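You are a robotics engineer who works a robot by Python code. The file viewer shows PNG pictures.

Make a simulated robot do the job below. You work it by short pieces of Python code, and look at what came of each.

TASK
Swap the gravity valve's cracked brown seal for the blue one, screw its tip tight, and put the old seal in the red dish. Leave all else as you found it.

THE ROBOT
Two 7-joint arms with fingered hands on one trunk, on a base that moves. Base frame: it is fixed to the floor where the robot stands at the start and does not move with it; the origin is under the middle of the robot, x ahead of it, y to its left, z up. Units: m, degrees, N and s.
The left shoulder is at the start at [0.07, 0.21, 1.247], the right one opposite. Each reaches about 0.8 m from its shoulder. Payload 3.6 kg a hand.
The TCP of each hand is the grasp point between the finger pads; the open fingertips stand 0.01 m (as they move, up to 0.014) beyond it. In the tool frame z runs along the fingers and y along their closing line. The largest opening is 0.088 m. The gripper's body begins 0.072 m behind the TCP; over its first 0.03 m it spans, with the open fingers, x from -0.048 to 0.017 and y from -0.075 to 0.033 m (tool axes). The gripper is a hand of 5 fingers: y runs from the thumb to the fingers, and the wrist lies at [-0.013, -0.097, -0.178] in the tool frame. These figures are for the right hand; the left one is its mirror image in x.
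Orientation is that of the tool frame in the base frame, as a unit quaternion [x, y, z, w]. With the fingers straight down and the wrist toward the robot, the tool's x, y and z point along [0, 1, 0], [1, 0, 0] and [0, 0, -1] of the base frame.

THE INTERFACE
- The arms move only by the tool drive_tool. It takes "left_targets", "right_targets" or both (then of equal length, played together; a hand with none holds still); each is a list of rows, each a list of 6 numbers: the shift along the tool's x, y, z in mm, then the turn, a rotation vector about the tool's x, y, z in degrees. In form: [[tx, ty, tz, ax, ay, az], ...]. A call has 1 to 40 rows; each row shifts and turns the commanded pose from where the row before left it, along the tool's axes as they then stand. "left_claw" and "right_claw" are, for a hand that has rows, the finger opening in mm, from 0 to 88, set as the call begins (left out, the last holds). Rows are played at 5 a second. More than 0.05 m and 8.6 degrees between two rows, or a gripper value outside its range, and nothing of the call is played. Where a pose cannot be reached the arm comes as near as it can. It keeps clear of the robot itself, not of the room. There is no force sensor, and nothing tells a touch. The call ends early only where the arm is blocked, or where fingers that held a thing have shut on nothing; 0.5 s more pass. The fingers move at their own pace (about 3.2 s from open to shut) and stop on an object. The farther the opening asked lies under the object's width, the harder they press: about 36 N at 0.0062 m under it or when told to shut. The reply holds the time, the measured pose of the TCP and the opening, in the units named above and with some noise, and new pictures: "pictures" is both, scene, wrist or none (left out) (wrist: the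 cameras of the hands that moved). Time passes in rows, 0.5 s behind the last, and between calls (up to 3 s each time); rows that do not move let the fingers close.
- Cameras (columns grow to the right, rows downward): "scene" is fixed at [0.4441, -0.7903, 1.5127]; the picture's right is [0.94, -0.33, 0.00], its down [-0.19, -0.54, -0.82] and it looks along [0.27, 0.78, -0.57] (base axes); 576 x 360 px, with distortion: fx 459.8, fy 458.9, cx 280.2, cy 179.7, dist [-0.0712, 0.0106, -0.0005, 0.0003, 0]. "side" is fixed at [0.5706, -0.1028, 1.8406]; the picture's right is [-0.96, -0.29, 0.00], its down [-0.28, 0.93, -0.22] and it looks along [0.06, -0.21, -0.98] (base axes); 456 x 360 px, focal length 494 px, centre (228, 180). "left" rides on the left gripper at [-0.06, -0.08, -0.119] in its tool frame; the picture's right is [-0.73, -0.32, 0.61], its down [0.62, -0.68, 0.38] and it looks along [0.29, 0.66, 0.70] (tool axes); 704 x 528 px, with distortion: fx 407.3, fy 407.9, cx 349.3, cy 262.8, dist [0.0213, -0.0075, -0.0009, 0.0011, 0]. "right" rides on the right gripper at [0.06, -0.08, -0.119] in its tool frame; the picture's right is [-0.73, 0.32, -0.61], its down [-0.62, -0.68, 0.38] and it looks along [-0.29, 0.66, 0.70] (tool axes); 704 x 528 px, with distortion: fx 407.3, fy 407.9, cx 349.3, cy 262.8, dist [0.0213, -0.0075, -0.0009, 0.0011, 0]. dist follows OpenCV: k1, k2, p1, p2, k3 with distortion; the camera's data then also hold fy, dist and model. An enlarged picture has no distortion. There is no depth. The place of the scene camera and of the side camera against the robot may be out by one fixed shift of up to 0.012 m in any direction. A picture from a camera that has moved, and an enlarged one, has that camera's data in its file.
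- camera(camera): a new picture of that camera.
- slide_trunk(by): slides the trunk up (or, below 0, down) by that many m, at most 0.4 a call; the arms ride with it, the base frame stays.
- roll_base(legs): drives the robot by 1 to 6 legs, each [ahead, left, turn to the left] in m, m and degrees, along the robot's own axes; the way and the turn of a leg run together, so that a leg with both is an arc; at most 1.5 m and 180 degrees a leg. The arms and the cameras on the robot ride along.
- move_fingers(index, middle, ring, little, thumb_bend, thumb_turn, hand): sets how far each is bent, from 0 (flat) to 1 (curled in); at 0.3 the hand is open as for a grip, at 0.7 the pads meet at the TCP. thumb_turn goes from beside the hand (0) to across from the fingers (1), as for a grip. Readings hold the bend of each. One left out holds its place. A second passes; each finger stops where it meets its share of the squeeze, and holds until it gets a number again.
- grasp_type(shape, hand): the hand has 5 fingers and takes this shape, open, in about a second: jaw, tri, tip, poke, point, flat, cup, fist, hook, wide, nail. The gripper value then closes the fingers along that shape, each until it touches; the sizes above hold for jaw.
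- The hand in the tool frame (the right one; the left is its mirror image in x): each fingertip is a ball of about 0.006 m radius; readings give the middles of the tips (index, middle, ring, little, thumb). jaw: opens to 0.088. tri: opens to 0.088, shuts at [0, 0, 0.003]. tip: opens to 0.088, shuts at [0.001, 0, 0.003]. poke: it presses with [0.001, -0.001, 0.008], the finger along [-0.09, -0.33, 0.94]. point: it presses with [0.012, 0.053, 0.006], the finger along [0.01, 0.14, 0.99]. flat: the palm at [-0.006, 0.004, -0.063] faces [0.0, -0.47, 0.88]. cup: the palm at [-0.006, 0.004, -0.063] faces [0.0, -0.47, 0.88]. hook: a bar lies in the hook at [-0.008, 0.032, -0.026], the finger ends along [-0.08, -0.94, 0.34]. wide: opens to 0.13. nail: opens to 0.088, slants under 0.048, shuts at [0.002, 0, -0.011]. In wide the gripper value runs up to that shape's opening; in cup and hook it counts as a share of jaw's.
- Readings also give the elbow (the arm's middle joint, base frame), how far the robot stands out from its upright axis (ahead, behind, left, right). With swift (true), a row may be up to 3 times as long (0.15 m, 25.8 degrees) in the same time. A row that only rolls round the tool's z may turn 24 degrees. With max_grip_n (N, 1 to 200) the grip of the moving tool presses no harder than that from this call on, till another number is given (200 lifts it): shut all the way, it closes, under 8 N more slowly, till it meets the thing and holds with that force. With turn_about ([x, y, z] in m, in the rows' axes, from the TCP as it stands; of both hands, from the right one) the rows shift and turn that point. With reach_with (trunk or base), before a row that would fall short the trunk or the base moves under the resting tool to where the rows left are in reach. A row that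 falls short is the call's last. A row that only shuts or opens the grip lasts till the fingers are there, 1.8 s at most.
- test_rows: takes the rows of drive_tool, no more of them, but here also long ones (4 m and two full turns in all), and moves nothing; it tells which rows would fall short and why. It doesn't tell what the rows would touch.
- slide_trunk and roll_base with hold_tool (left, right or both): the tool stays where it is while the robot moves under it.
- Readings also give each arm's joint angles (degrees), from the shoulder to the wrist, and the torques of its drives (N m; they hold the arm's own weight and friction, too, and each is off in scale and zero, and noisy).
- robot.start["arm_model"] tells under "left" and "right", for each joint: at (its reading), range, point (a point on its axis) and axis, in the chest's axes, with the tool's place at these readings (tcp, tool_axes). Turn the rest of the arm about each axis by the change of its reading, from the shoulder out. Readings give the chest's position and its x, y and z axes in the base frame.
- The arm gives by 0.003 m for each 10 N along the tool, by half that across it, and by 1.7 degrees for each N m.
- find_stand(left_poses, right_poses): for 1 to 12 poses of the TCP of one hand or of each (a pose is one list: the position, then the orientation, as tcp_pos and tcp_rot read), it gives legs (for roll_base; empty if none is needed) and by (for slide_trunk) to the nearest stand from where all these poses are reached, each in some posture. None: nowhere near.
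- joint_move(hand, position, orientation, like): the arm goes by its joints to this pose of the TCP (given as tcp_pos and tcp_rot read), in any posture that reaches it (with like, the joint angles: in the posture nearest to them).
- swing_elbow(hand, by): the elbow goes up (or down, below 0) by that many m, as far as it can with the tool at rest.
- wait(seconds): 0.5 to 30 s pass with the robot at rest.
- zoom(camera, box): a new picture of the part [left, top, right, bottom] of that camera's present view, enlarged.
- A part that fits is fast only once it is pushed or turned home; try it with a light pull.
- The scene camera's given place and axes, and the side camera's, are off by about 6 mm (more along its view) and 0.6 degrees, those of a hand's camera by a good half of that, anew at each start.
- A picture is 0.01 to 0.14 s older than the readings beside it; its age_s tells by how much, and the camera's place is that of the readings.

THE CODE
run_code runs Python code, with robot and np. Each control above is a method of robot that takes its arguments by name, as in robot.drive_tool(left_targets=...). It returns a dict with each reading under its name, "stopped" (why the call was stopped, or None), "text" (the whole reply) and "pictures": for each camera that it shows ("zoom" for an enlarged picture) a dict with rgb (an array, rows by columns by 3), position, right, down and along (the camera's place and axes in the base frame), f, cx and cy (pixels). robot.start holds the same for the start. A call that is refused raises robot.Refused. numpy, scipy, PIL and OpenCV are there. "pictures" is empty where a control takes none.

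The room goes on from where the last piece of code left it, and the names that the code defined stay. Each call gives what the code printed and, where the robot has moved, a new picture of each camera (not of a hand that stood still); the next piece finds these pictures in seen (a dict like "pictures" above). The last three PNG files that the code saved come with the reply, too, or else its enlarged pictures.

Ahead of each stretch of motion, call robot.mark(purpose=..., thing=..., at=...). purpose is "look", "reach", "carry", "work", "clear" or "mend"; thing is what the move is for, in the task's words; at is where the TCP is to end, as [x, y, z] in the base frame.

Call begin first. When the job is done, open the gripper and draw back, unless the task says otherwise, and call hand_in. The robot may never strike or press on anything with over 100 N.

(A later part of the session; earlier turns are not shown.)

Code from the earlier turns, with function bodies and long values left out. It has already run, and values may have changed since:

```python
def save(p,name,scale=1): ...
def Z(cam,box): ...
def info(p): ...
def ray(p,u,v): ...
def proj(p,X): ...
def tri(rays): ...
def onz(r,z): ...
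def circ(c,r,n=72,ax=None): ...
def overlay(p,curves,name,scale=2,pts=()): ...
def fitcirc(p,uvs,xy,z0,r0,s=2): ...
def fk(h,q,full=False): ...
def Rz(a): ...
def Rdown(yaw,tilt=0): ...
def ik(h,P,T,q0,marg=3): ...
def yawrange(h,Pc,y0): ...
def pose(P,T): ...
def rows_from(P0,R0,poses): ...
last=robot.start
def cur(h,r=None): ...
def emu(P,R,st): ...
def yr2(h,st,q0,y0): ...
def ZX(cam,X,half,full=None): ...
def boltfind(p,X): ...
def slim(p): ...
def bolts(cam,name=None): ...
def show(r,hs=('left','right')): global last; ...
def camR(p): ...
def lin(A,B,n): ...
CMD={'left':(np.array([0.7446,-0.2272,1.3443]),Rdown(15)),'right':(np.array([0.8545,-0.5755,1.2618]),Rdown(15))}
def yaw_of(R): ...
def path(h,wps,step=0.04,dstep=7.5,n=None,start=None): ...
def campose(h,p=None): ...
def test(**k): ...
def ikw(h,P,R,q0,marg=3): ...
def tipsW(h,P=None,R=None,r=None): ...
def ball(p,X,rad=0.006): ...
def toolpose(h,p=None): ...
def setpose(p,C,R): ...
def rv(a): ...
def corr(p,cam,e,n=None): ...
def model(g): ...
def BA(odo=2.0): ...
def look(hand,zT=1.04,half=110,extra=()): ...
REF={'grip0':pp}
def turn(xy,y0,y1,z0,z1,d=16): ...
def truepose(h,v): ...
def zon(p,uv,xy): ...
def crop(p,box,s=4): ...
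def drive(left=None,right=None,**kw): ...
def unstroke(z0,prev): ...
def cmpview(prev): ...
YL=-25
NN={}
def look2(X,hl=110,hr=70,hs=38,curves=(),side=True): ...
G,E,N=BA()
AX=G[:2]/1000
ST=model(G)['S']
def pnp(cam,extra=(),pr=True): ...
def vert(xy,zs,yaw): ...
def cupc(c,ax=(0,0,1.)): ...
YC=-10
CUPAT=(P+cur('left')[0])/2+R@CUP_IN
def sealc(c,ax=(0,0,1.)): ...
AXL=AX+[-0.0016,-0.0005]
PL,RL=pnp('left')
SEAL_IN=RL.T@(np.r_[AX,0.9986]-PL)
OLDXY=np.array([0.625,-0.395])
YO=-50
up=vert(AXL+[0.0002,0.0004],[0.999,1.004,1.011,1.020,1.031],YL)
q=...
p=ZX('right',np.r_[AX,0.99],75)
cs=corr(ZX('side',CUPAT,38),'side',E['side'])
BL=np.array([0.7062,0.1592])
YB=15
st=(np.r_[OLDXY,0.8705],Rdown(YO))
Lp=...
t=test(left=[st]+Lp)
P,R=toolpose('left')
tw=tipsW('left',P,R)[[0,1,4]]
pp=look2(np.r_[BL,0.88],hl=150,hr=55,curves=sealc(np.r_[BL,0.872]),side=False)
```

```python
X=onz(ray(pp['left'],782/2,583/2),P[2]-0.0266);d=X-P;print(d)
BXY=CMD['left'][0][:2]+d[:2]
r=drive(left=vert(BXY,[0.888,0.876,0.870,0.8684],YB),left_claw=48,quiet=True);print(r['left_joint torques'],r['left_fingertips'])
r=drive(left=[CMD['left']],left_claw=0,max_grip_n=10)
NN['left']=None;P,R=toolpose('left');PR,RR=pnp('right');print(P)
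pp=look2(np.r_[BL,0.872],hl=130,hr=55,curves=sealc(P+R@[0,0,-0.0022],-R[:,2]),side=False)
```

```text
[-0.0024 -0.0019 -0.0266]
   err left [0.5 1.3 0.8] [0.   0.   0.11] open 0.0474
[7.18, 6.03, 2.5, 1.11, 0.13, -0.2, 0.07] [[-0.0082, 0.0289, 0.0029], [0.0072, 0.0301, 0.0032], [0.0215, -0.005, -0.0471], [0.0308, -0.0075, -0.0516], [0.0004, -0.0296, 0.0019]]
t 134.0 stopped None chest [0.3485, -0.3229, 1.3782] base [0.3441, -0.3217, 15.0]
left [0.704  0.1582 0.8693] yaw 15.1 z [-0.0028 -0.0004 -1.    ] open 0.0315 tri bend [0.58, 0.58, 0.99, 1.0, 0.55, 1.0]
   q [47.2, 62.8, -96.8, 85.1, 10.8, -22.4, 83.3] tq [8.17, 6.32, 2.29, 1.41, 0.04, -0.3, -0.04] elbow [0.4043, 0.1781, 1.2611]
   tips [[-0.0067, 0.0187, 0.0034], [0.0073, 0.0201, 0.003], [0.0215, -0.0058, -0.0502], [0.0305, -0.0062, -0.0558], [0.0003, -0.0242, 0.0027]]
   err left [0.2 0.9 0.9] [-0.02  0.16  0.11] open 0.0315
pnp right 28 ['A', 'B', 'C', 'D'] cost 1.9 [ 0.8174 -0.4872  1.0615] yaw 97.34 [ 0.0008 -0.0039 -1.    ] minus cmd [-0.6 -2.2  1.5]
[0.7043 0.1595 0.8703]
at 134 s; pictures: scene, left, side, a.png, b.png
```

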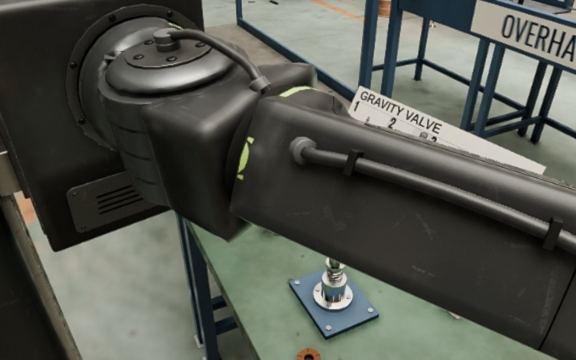

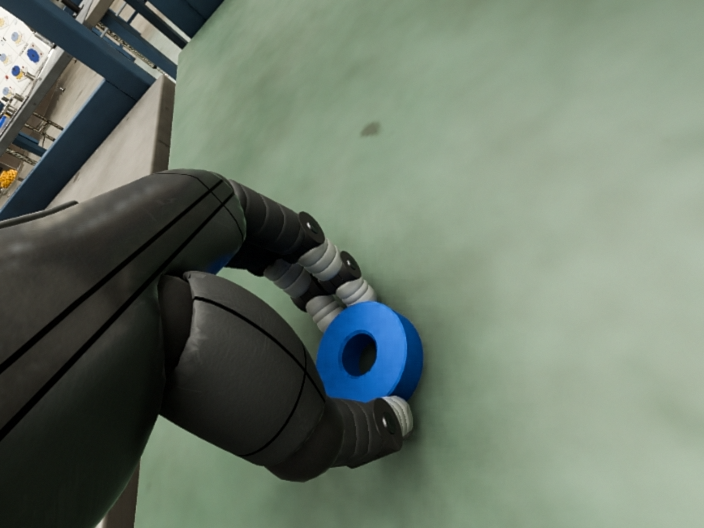

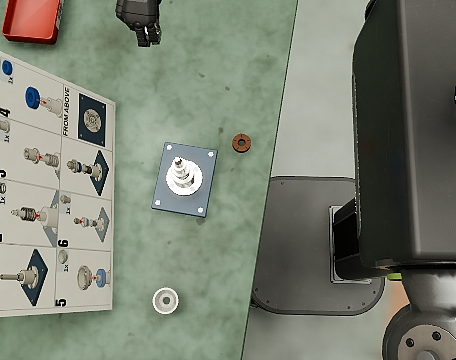

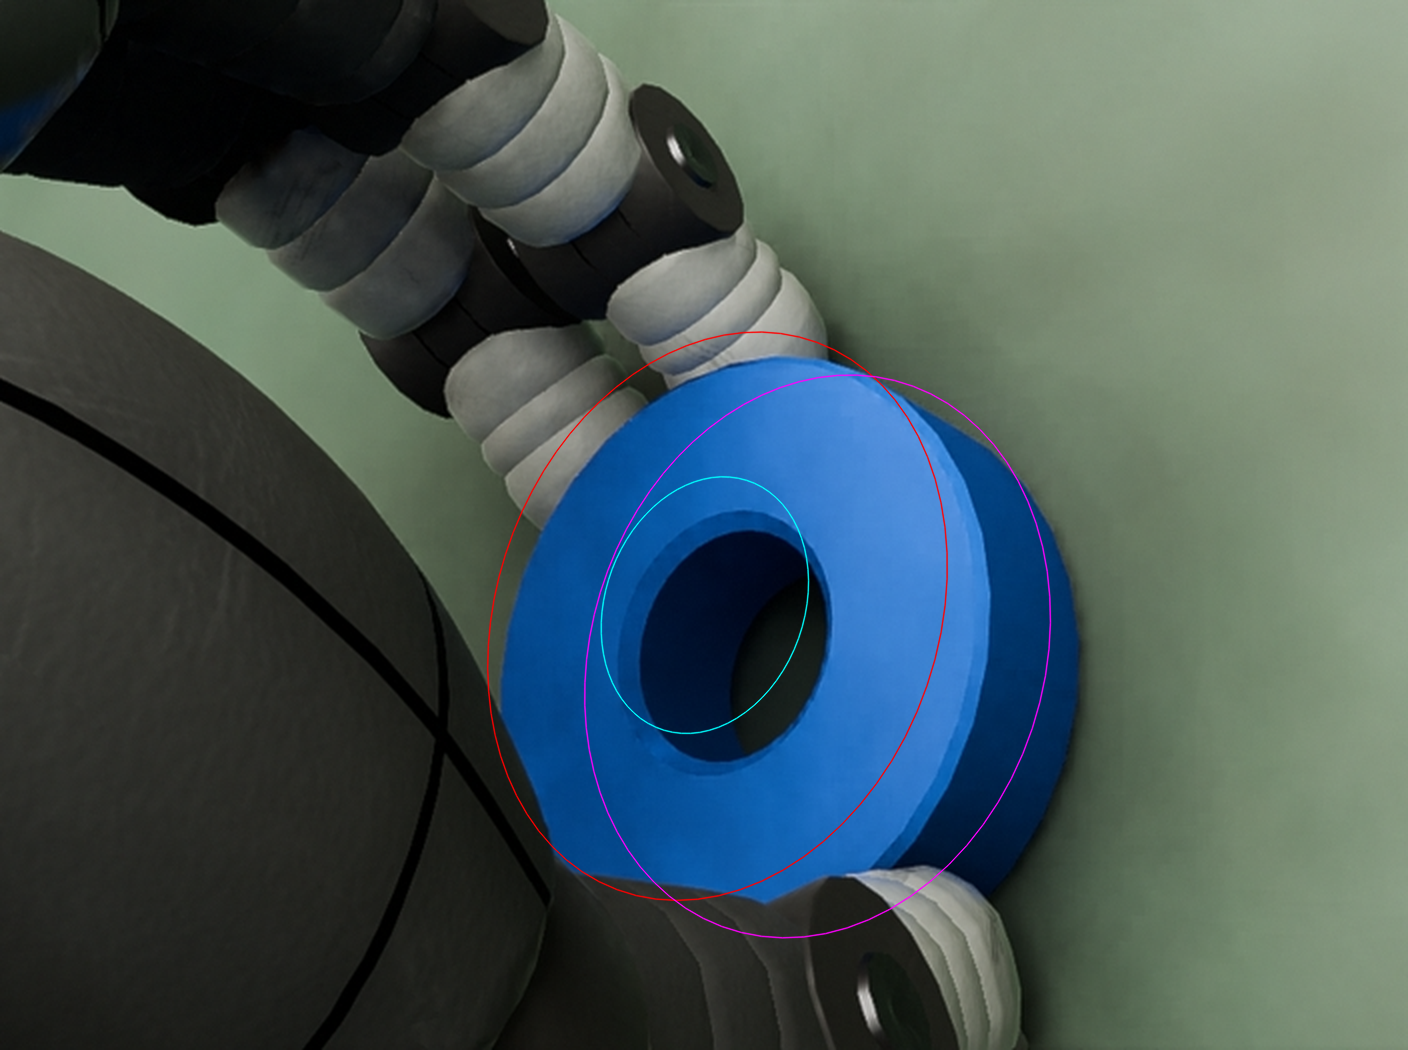

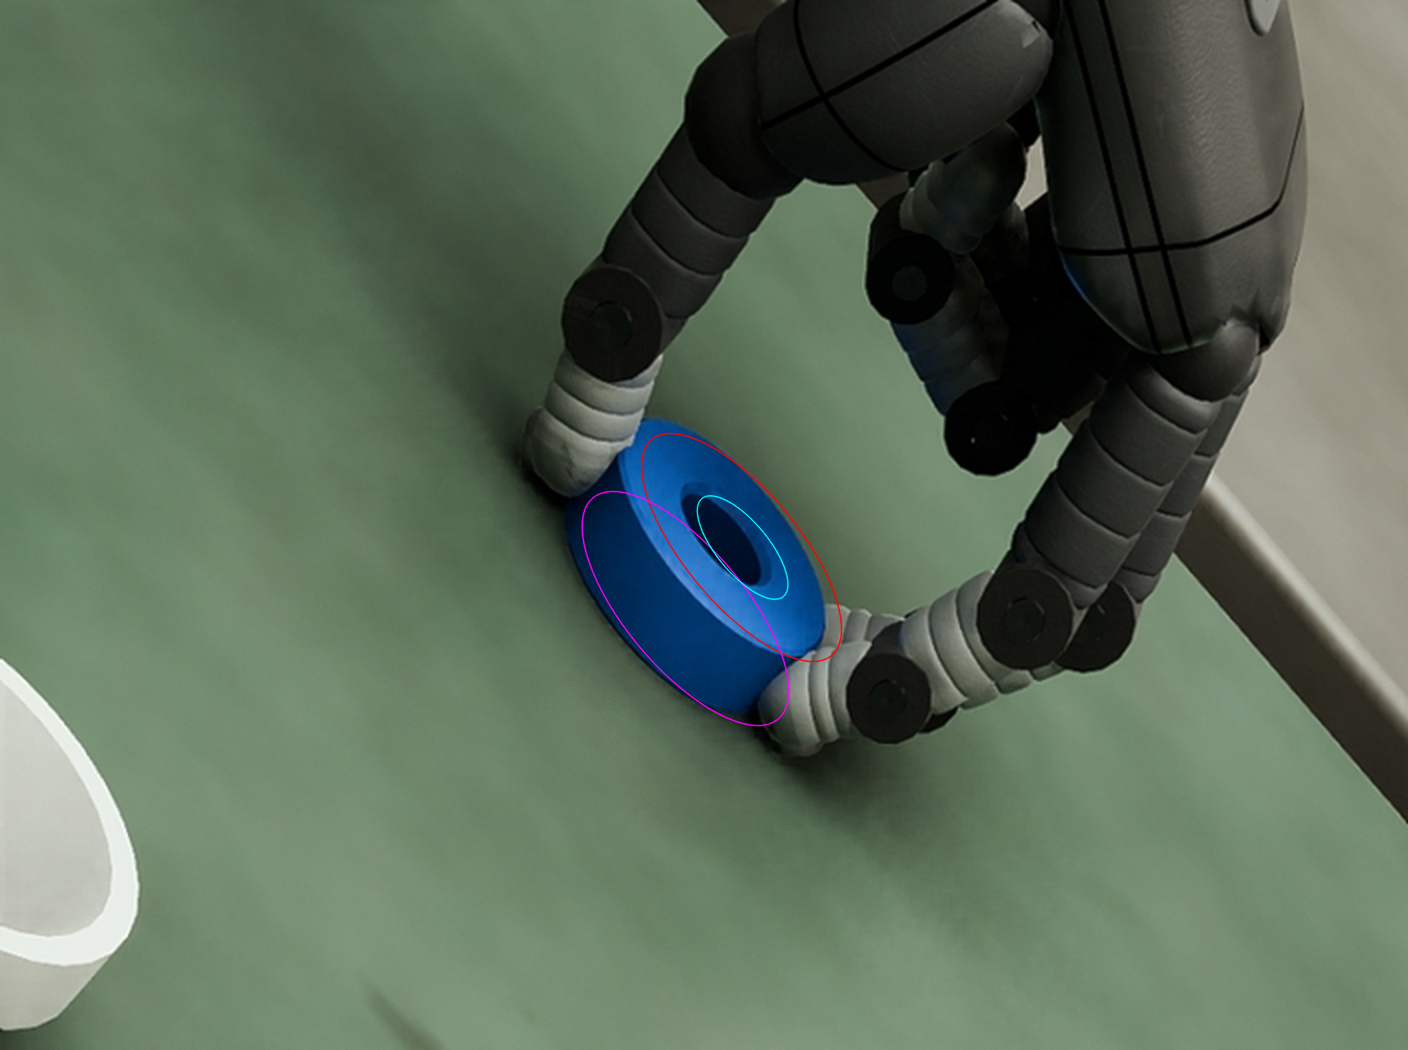

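```python
X=onz(ray(pp['left'],724/2,641/2),P[2]+0.0028);BIN=R.T@(X-P);print(BIN)
TXY=AX-(Rdown(YL)@BIN)[:2]+[-0.0012,0.0008]
robot.mark(purpose='carry',thing="the blue seal",at=[float(TXY[0]),float(TXY[1]),0.996])
up=vert(BXY,[0.873,0.883],YB)
Lp=up+path('left',[(np.r_[BXY+[0,-0.005],0.91],Rdown(YB-1)),([0.70,0.03,1.01],Rdown(2)),([0.712,-0.22,1.07],Rdown(-20)),(np.r_[TXY+[0,0.004],1.055],Rdown(YL)),(np.r_[TXY,1.035],Rdown(YL))],step=0.04,start=up[-1])
r=drive(left=Lp)
PL,RL=pnp('left');PR,RR=pnp('right')
pp=look2(np.r_[AX,1.028],hl=120,hr=70,curves=sealc(PL+RL@BIN,-RL[:,2])+[circ(ST,0.004)],side=False)
```

```text
[-0.0008 -0.0037 -0.0028]
t 138.0 stopped None chest [0.3505, -0.3247, 1.3767] base [0.3441, -0.3217, 15.0]
left [ 0.7161 -0.2877  1.0333] yaw -25.1 z [ 0.0017  0.0011 -1.    ] open 0.0311 tri bend [0.58, 0.58, 1.0, 1.0, 0.55, 1.0]
   q [65.5, 22.4, -101.0, 121.7, 25.0, -70.3, 70.3] tq [11.28, -0.34, 4.63, 3.36, -0.39, 0.05, 0.15] elbow [0.5918, 0.0532, 1.2523]
   tips [[-0.0067, 0.0187, 0.0034], [0.0073, 0.0201, 0.003], [0.0211, -0.005, -0.054], [0.0309, -0.0057, -0.0571], [0.0003, -0.0242, 0.0027]]
   err left [-2.1  1.8 -1.7] [ 0.06 -0.1  -0.07] open 0.0311
pnp left 29 ['C', 'D'] cost 3.7 [ 0.7175 -0.2877  1.0331] yaw -25.06 [ 0.003   0.0004 -1.    ] minus cmd [-0.8  1.8 -1.9]
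pnp right 30 ['A', 'B', 'C', 'D'] cost 1.6 [ 0.8178 -0.487   1.0616] yaw 97.37 [ 0.0007 -0.0039 -1.    ] minus cmd [-0.2 -2.   1.6]
at 138 s; pictures: scene, left, side, a.png, b.png
```

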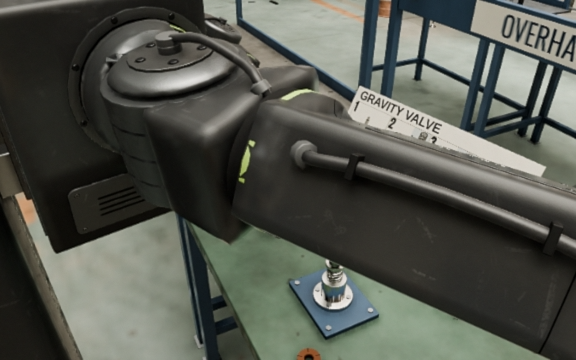

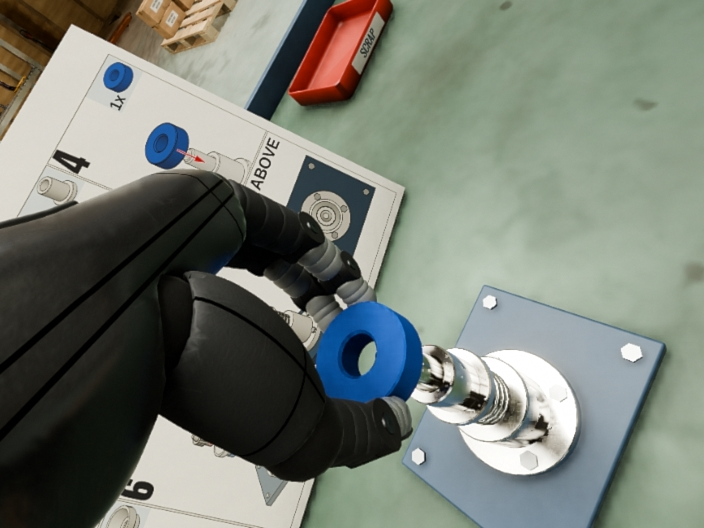

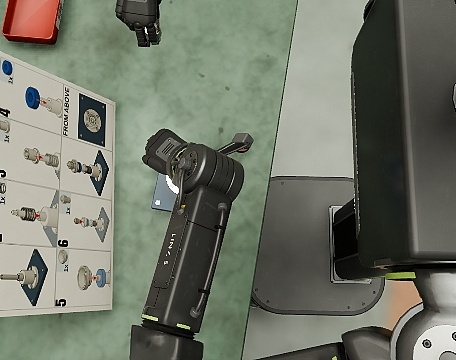

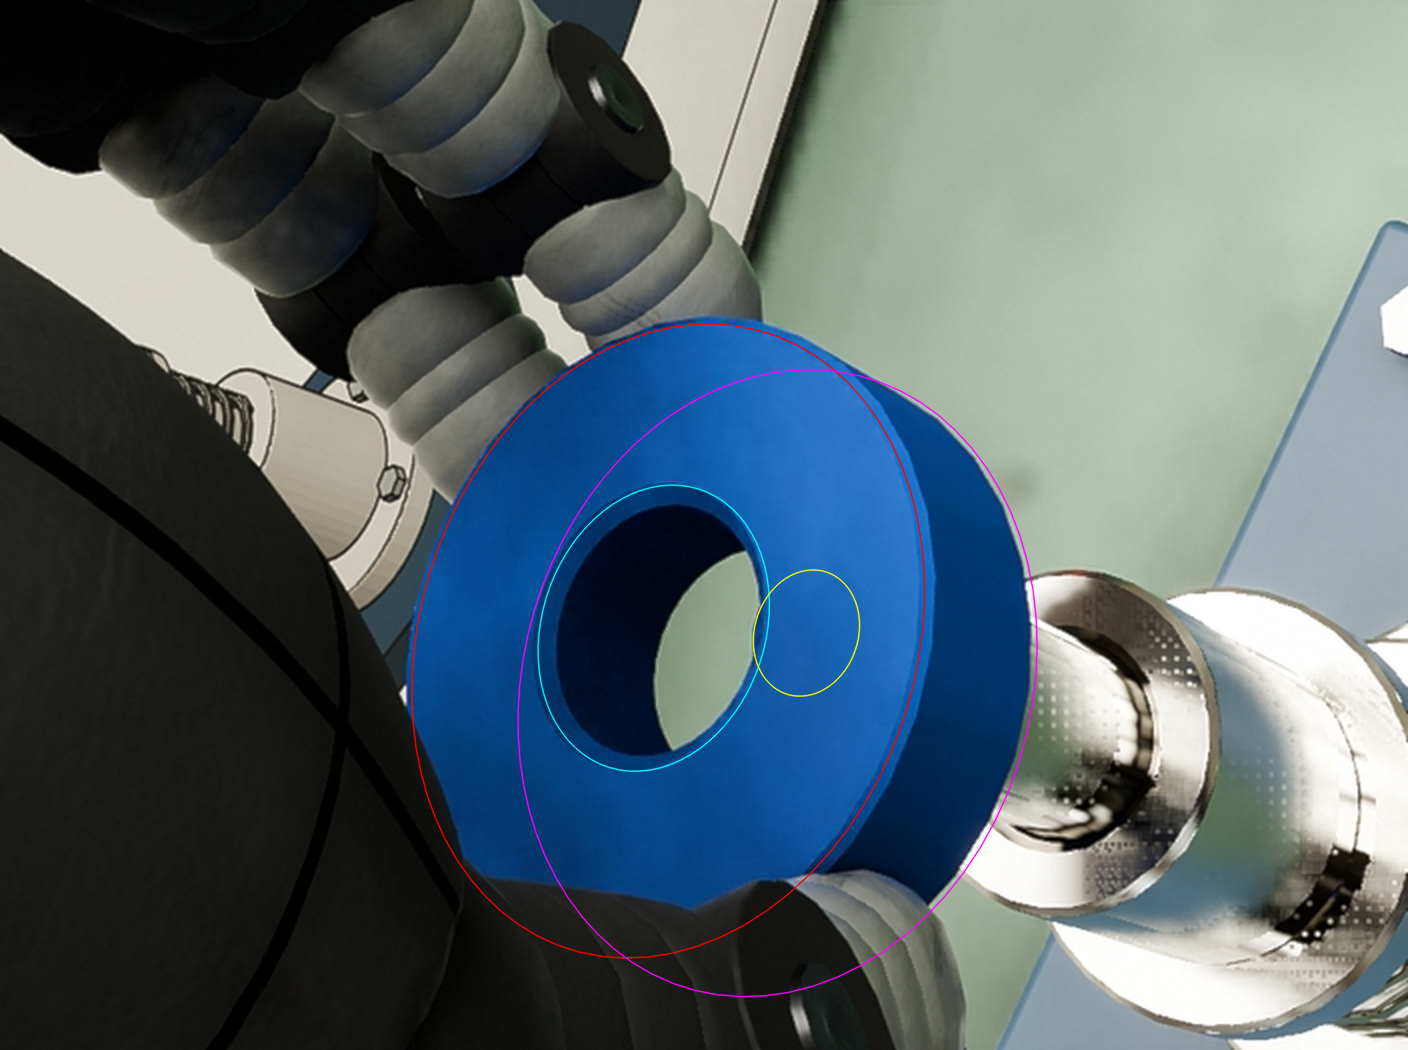

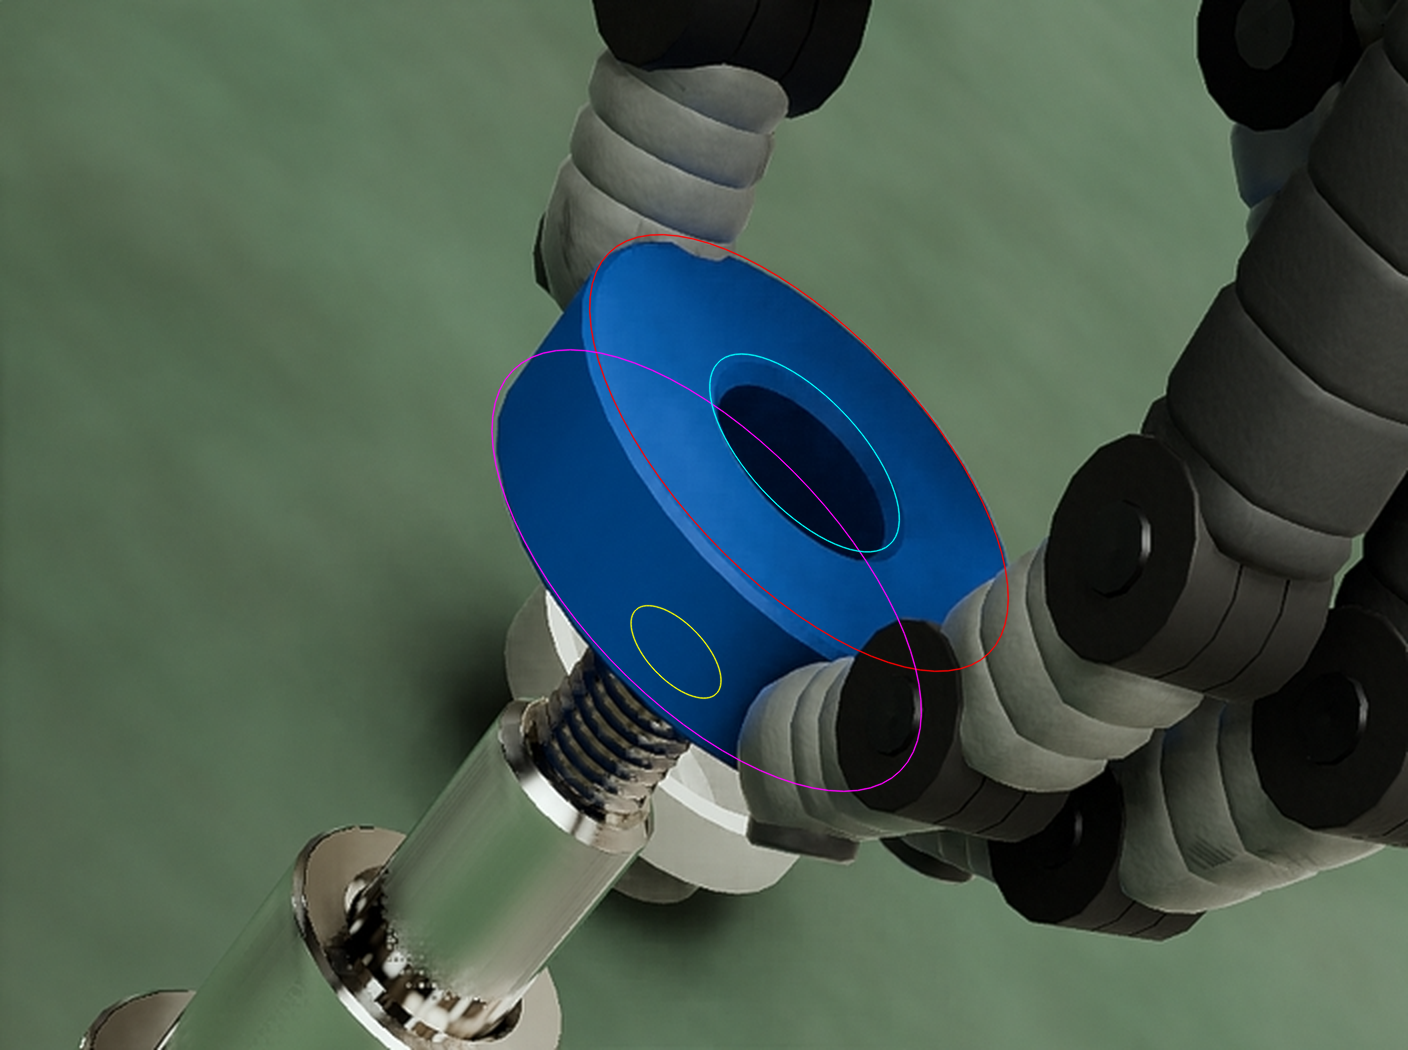

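```python
X,res=tri([ray(pp['left'],652/2,627/2),ray(pp['right'],806/2,460/2)]);print(X,res,1000*(X[:2]-AX))
BIN=RL.T@(X-PL);print(BIN)
TXY=TXY+(AX-X[:2])
r=drive(left=vert(TXY,[1.034,1.030,1.025,1.0215],YL),quiet=True)
PL,RL=pnp('left');PR,RR=pnp('right');print(1000*((PL+RL@BIN)[:2]-AX),PL+RL@BIN)
pp=look2(np.r_[AX,1.018],hl=120,hr=70,curves=sealc(PL+RL@BIN,-RL[:,2])+[circ(ST,0.004)],side=False)
```

```text
[ 0.714  -0.2866  1.0354] [array([-0.1, -0. , -0.1]), array([0.1, 0. , 0.1])] [-1.7565  2.8308]
[-0.0005 -0.0036 -0.0023]
   err left [-1.1  2.  -1.7] [ 0.06 -0.1  -0.07] open 0.031
pnp left 31 ['C', 'D'] cost 3.3 [ 0.7202 -0.291   1.0217] yaw -25.05 [ 0.0038 -0.0007 -1.    ] minus cmd [0.2 1.4 0.2]
pnp right 32 ['A', 'B', 'C', 'D'] cost 1.1 [ 0.8182 -0.4875  1.061 ] yaw 97.36 [-0.0005 -0.003  -1.    ] minus cmd [ 0.2 -2.5  1. ]
[ 0.9985 -0.4929] [ 0.7167 -0.2899  1.024 ]
at 139 s; pictures: scene, left, side, a.png, b.png
```

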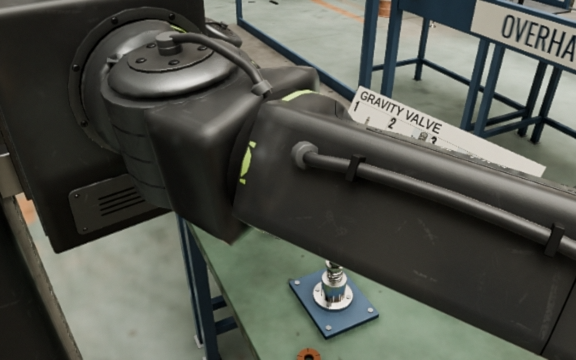

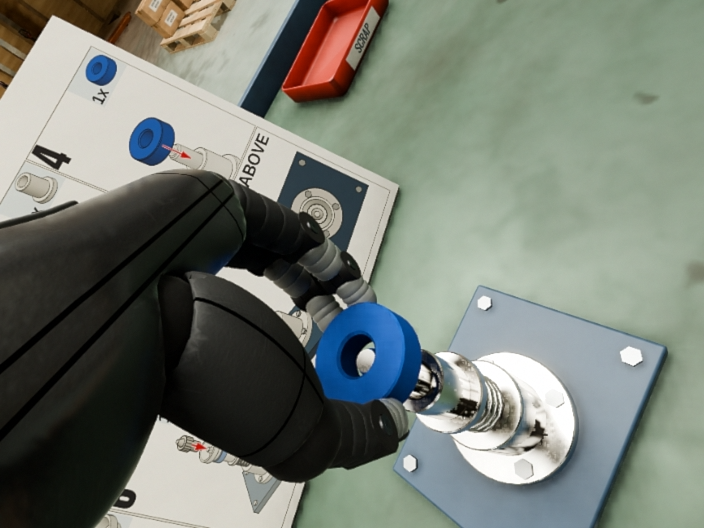

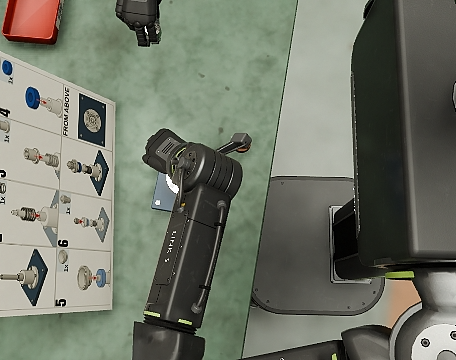

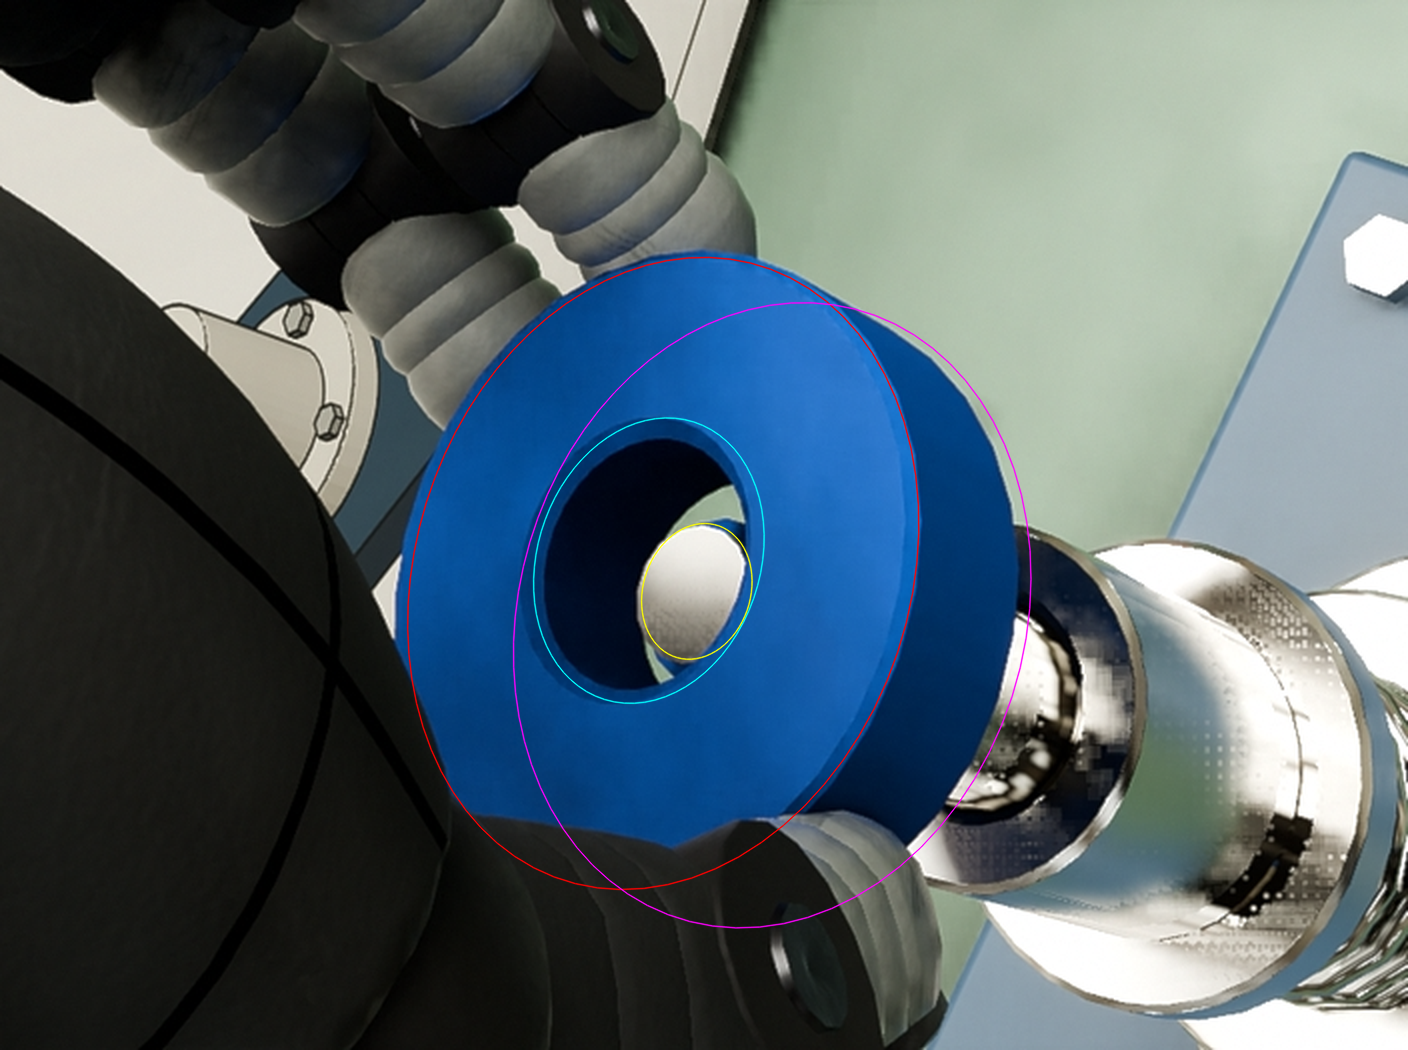

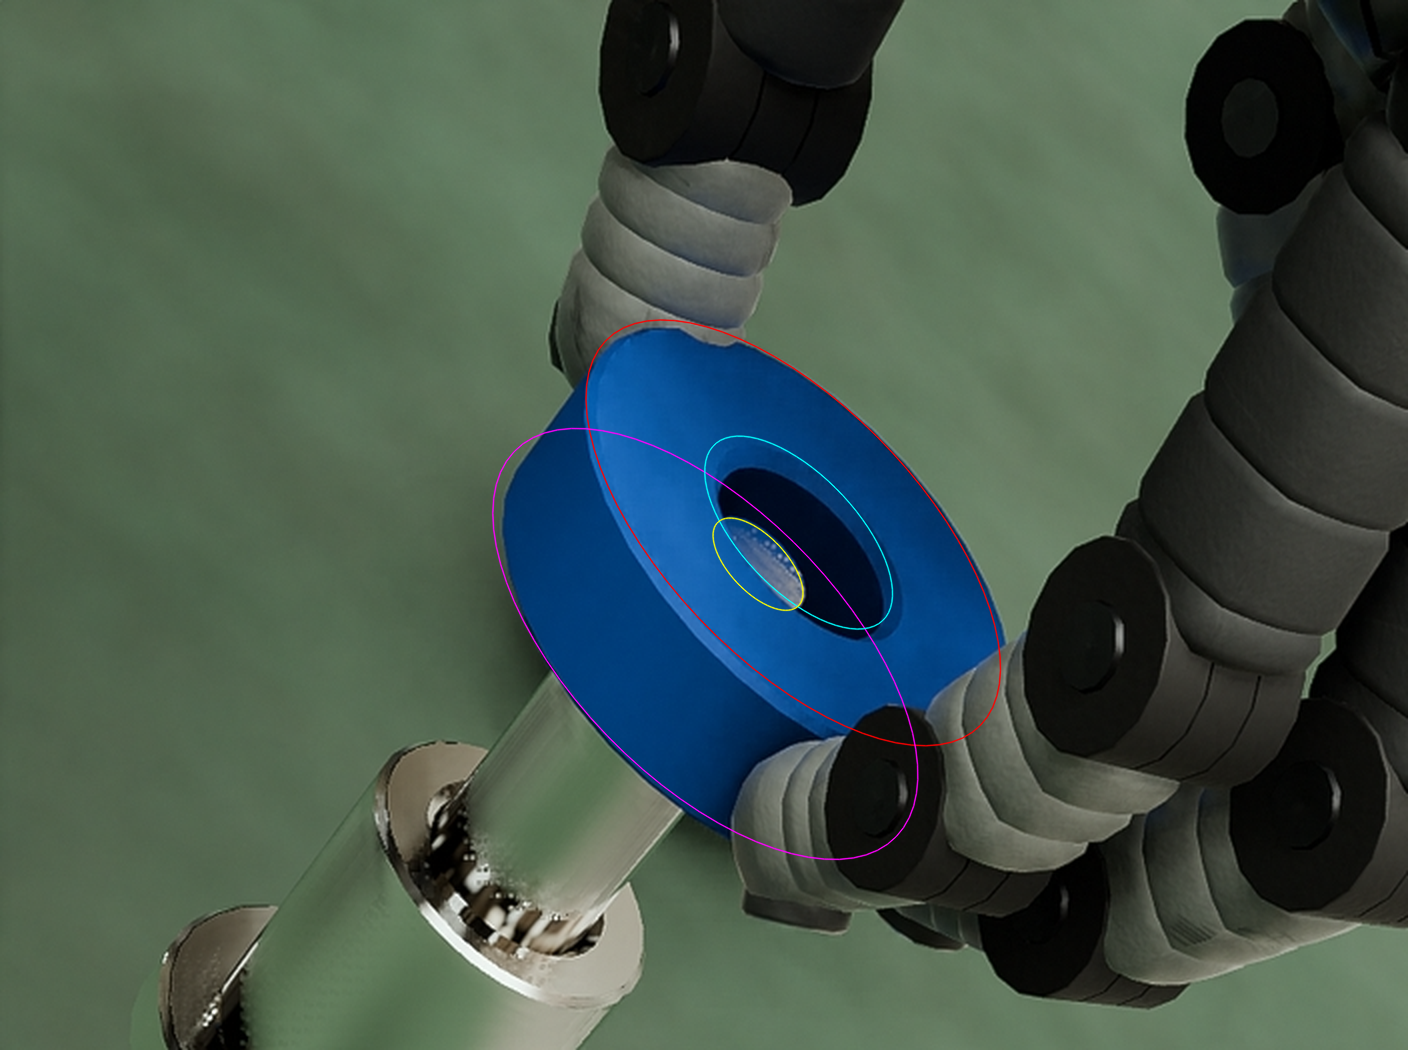

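```python
X,res=tri([ray(pp['left'],637/2,561/2),ray(pp['right'],810/2,540/2)]);print(X,res,1000*(X[:2]-AX))
BIN=RL.T@(X-PL);print(BIN)
assert np.linalg.norm(X[:2]-AX)<0.0025
TXY=TXY+(AX-X[:2])
zend=0.9984-(X[2]-CMD['left'][0][2]);print(zend)
r=drive(left=vert(TXY,[1.020,1.0175,1.015,1.012,1.008,1.003,zend+0.003,zend+0.0003],YL))
PL,RL=pnp('left');PR,RR=pnp('right');print(1000*((PL+RL@BIN)[:2]-AX),PL+RL@BIN)
pp=look2(np.r_[AX,0.998],hl=130,hr=75,curves=sealc(np.r_[AX,0.9984])+[circ(ST,0.004)],side=False)
```

```text
[ 0.7174 -0.2893  1.0237] [array([-0.1, -0.1, -0.1]), array([0.1, 0.1, 0.1])] [1.6978 0.1241]
[ 0.0003 -0.0032 -0.002 ]
0.9961890357204333
t 141.2 stopped None chest [0.3499, -0.3242, 1.3766] base [0.3441, -0.3217, 15.0]
left [ 0.7176 -0.2907  0.9975] yaw -25.1 z [ 0.0017  0.0011 -1.    ] open 0.0281 tri bend [0.59, 0.59, 1.0, 1.0, 0.54, 1.0]
   q [62.1, 21.0, -103.6, 116.4, 20.5, -66.5, 70.9] tq [10.85, -0.81, 4.53, 3.6, -0.45, 0.29, 0.16] elbow [0.5883, 0.0471, 1.2301]
   tips [[-0.0084, 0.0186, 0.0029], [0.0069, 0.0185, 0.0032], [0.0207, -0.0047, -0.0546], [0.0311, -0.0055, -0.0591], [0.0011, -0.0253, 0.0026]]
   err left [-0.7  1.8  1. ] [ 0.06 -0.1  -0.07] open 0.0281
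pnp left 33 ['C', 'D'] cost 0.9 [ 0.7197 -0.2917  0.9973] yaw -25.07 [ 0.0023 -0.0001 -1.    ] minus cmd [1.4 0.8 0.8]
pnp right 34 ['A', 'B', 'C', 'D'] cost 1.1 [ 0.8179 -0.4872  1.0614] yaw 97.38 [-0.0001 -0.0035 -1.    ] minus cmd [-0.1 -2.2  1.4]
[ 1.2208 -0.5251] [ 0.717  -0.29    0.9994]
at 141 s; pictures: scene, left, side, a.png, b.png
```

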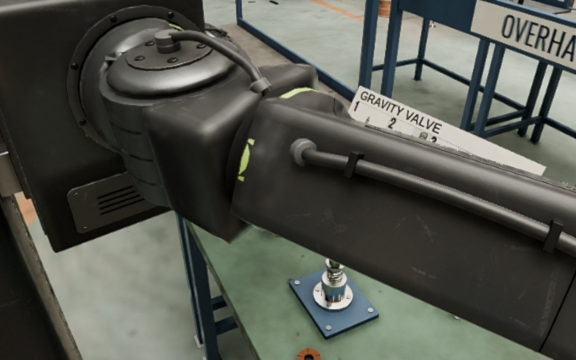

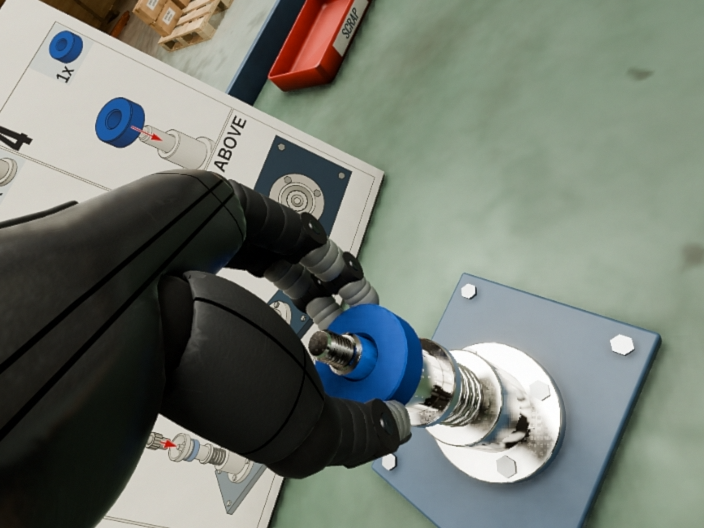

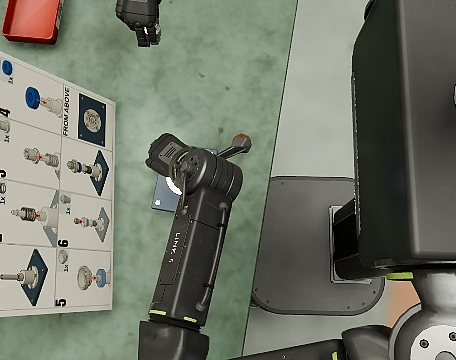

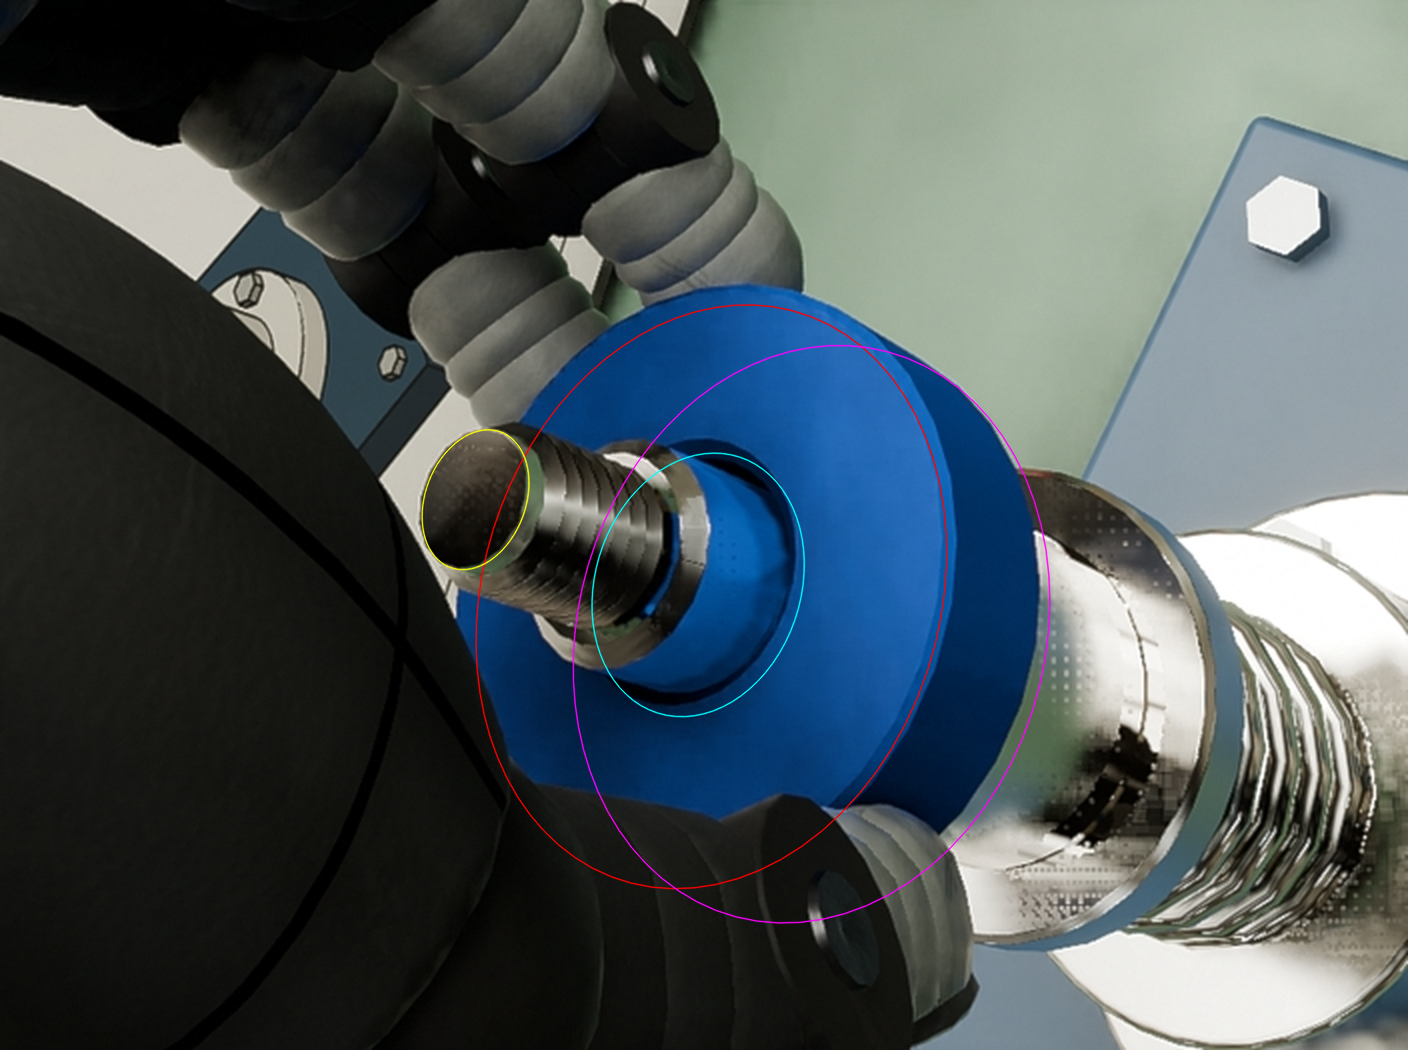

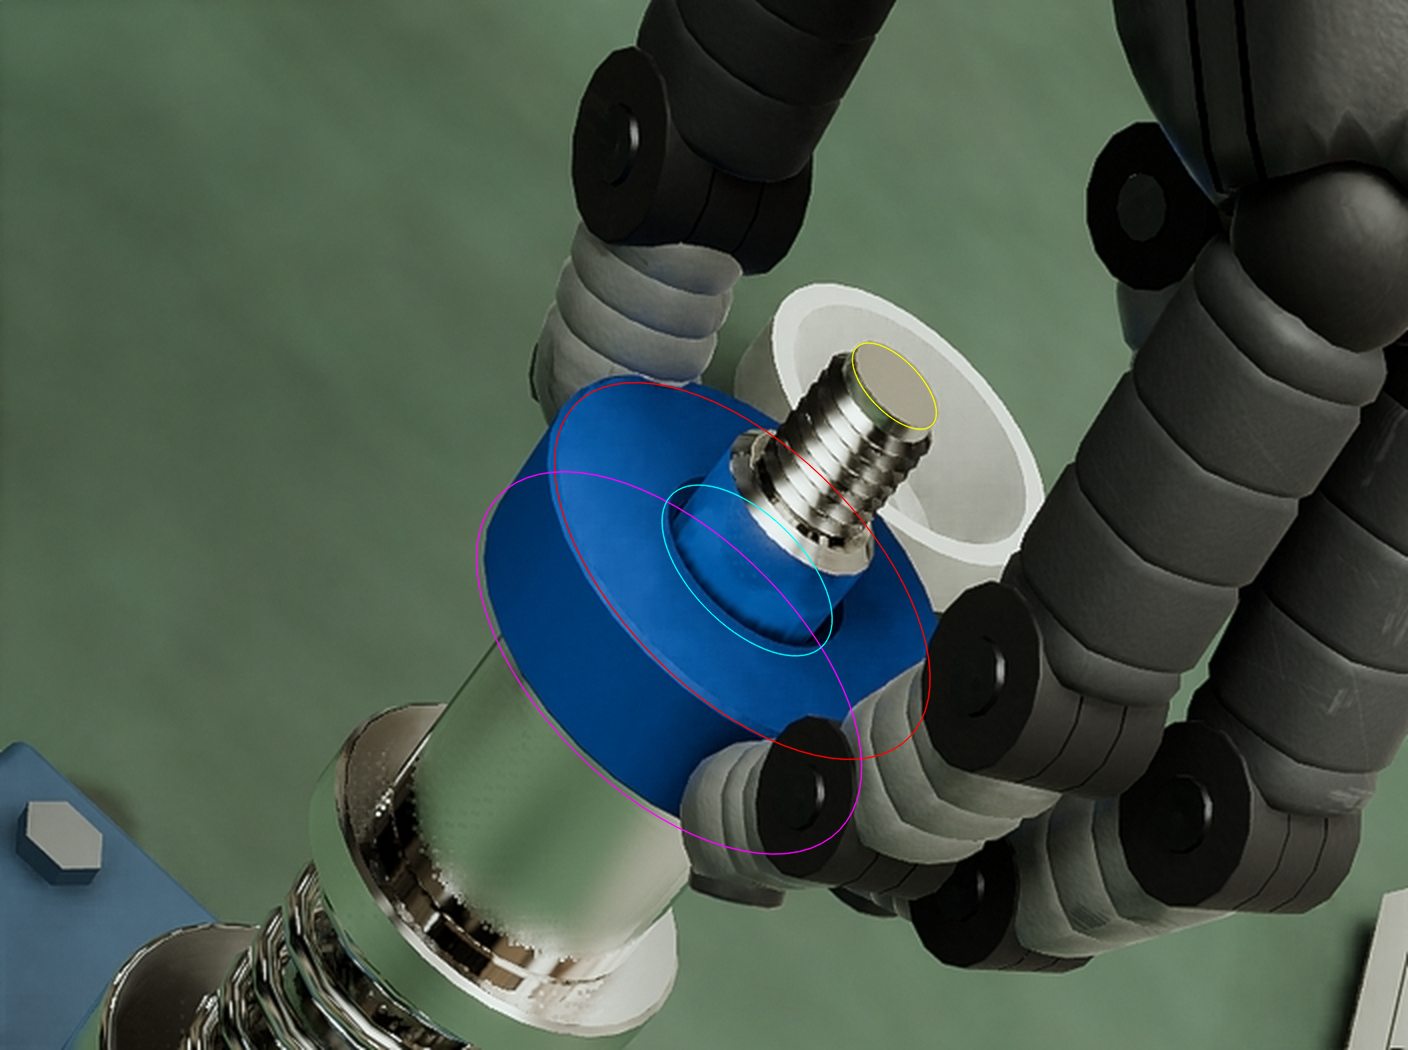

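```python
r=drive(left=vert(TXY+[-0.0005,0.0002],[0.9947],YL),quiet=True)
robot.mark(purpose='clear',thing="the blue seal",at=[float(AX[0]),float(AX[1]),1.045])
r=drive(left=[CMD['left']],left_claw=60,quiet=True)
CXY=np.array([0.6788,-0.0524])
robot.mark(purpose='reach',thing="the valve's white cup",at=[0.6788,-0.0524,0.879])
Lp=path('left',[(np.r_[TXY,1.036],Rdown(YL)),([0.708,-0.23,1.05],Rdown(-22)),([0.684,-0.08,0.96],Rdown(-13)),(np.r_[CXY,0.905],Rdown(YC))],step=0.04)
r=drive(left=Lp)
NN['left']=None;P,R=toolpose('left');PR,RR=pnp('right');print(P)
pp=look2(CUPAT,hl=150,hr=70,curves=cupc(np.r_[0.6782,-0.0522,0.8818])+sealc(np.r_[AX,0.9984]),side=False)
```

```text
err left [0.1 1.7 1.9] [ 0.06 -0.1  -0.07] open 0.028
   err left [-2.3  0.3 -0.2] [ 0.06 -0.1  -0.07] open 0.0588
t 145.6 stopped None chest [0.3501, -0.3237, 1.3759] base [0.3441, -0.3217, 15.0]
left [ 0.6746 -0.0504  0.9037] yaw -10.4 z [ 0.0026 -0.0031 -1.    ] open 0.0588 tri bend [0.43, 0.43, 0.95, 0.96, 0.44, 0.99]
   q [51.2, 57.6, -105.5, 114.0, 2.0, -40.1, 76.8] tq [8.29, 3.77, 3.6, 3.6, -0.27, -0.02, 0.11] elbow [0.4328, 0.1696, 1.2542]
   tips [[-0.0071, 0.0358, 0.0028], [0.0073, 0.0362, 0.0025], [0.0211, -0.006, -0.0467], [0.0301, -0.0062, -0.0524], [0.0003, -0.0373, 0.0018]]
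   err left [-4.2  2.  -1.3] [-0.18 -0.15 -0.39] open 0.0588
pnp right 35 ['A', 'B', 'C', 'D'] cost 3.4 [ 0.8174 -0.487   1.0613] yaw 97.33 [ 0.0009 -0.0033 -1.    ] minus cmd [-0.6 -2.   1.3]
[ 0.6764 -0.0496  0.9053]
at 146 s; pictures: scene, left, side, a.png, b.png
```

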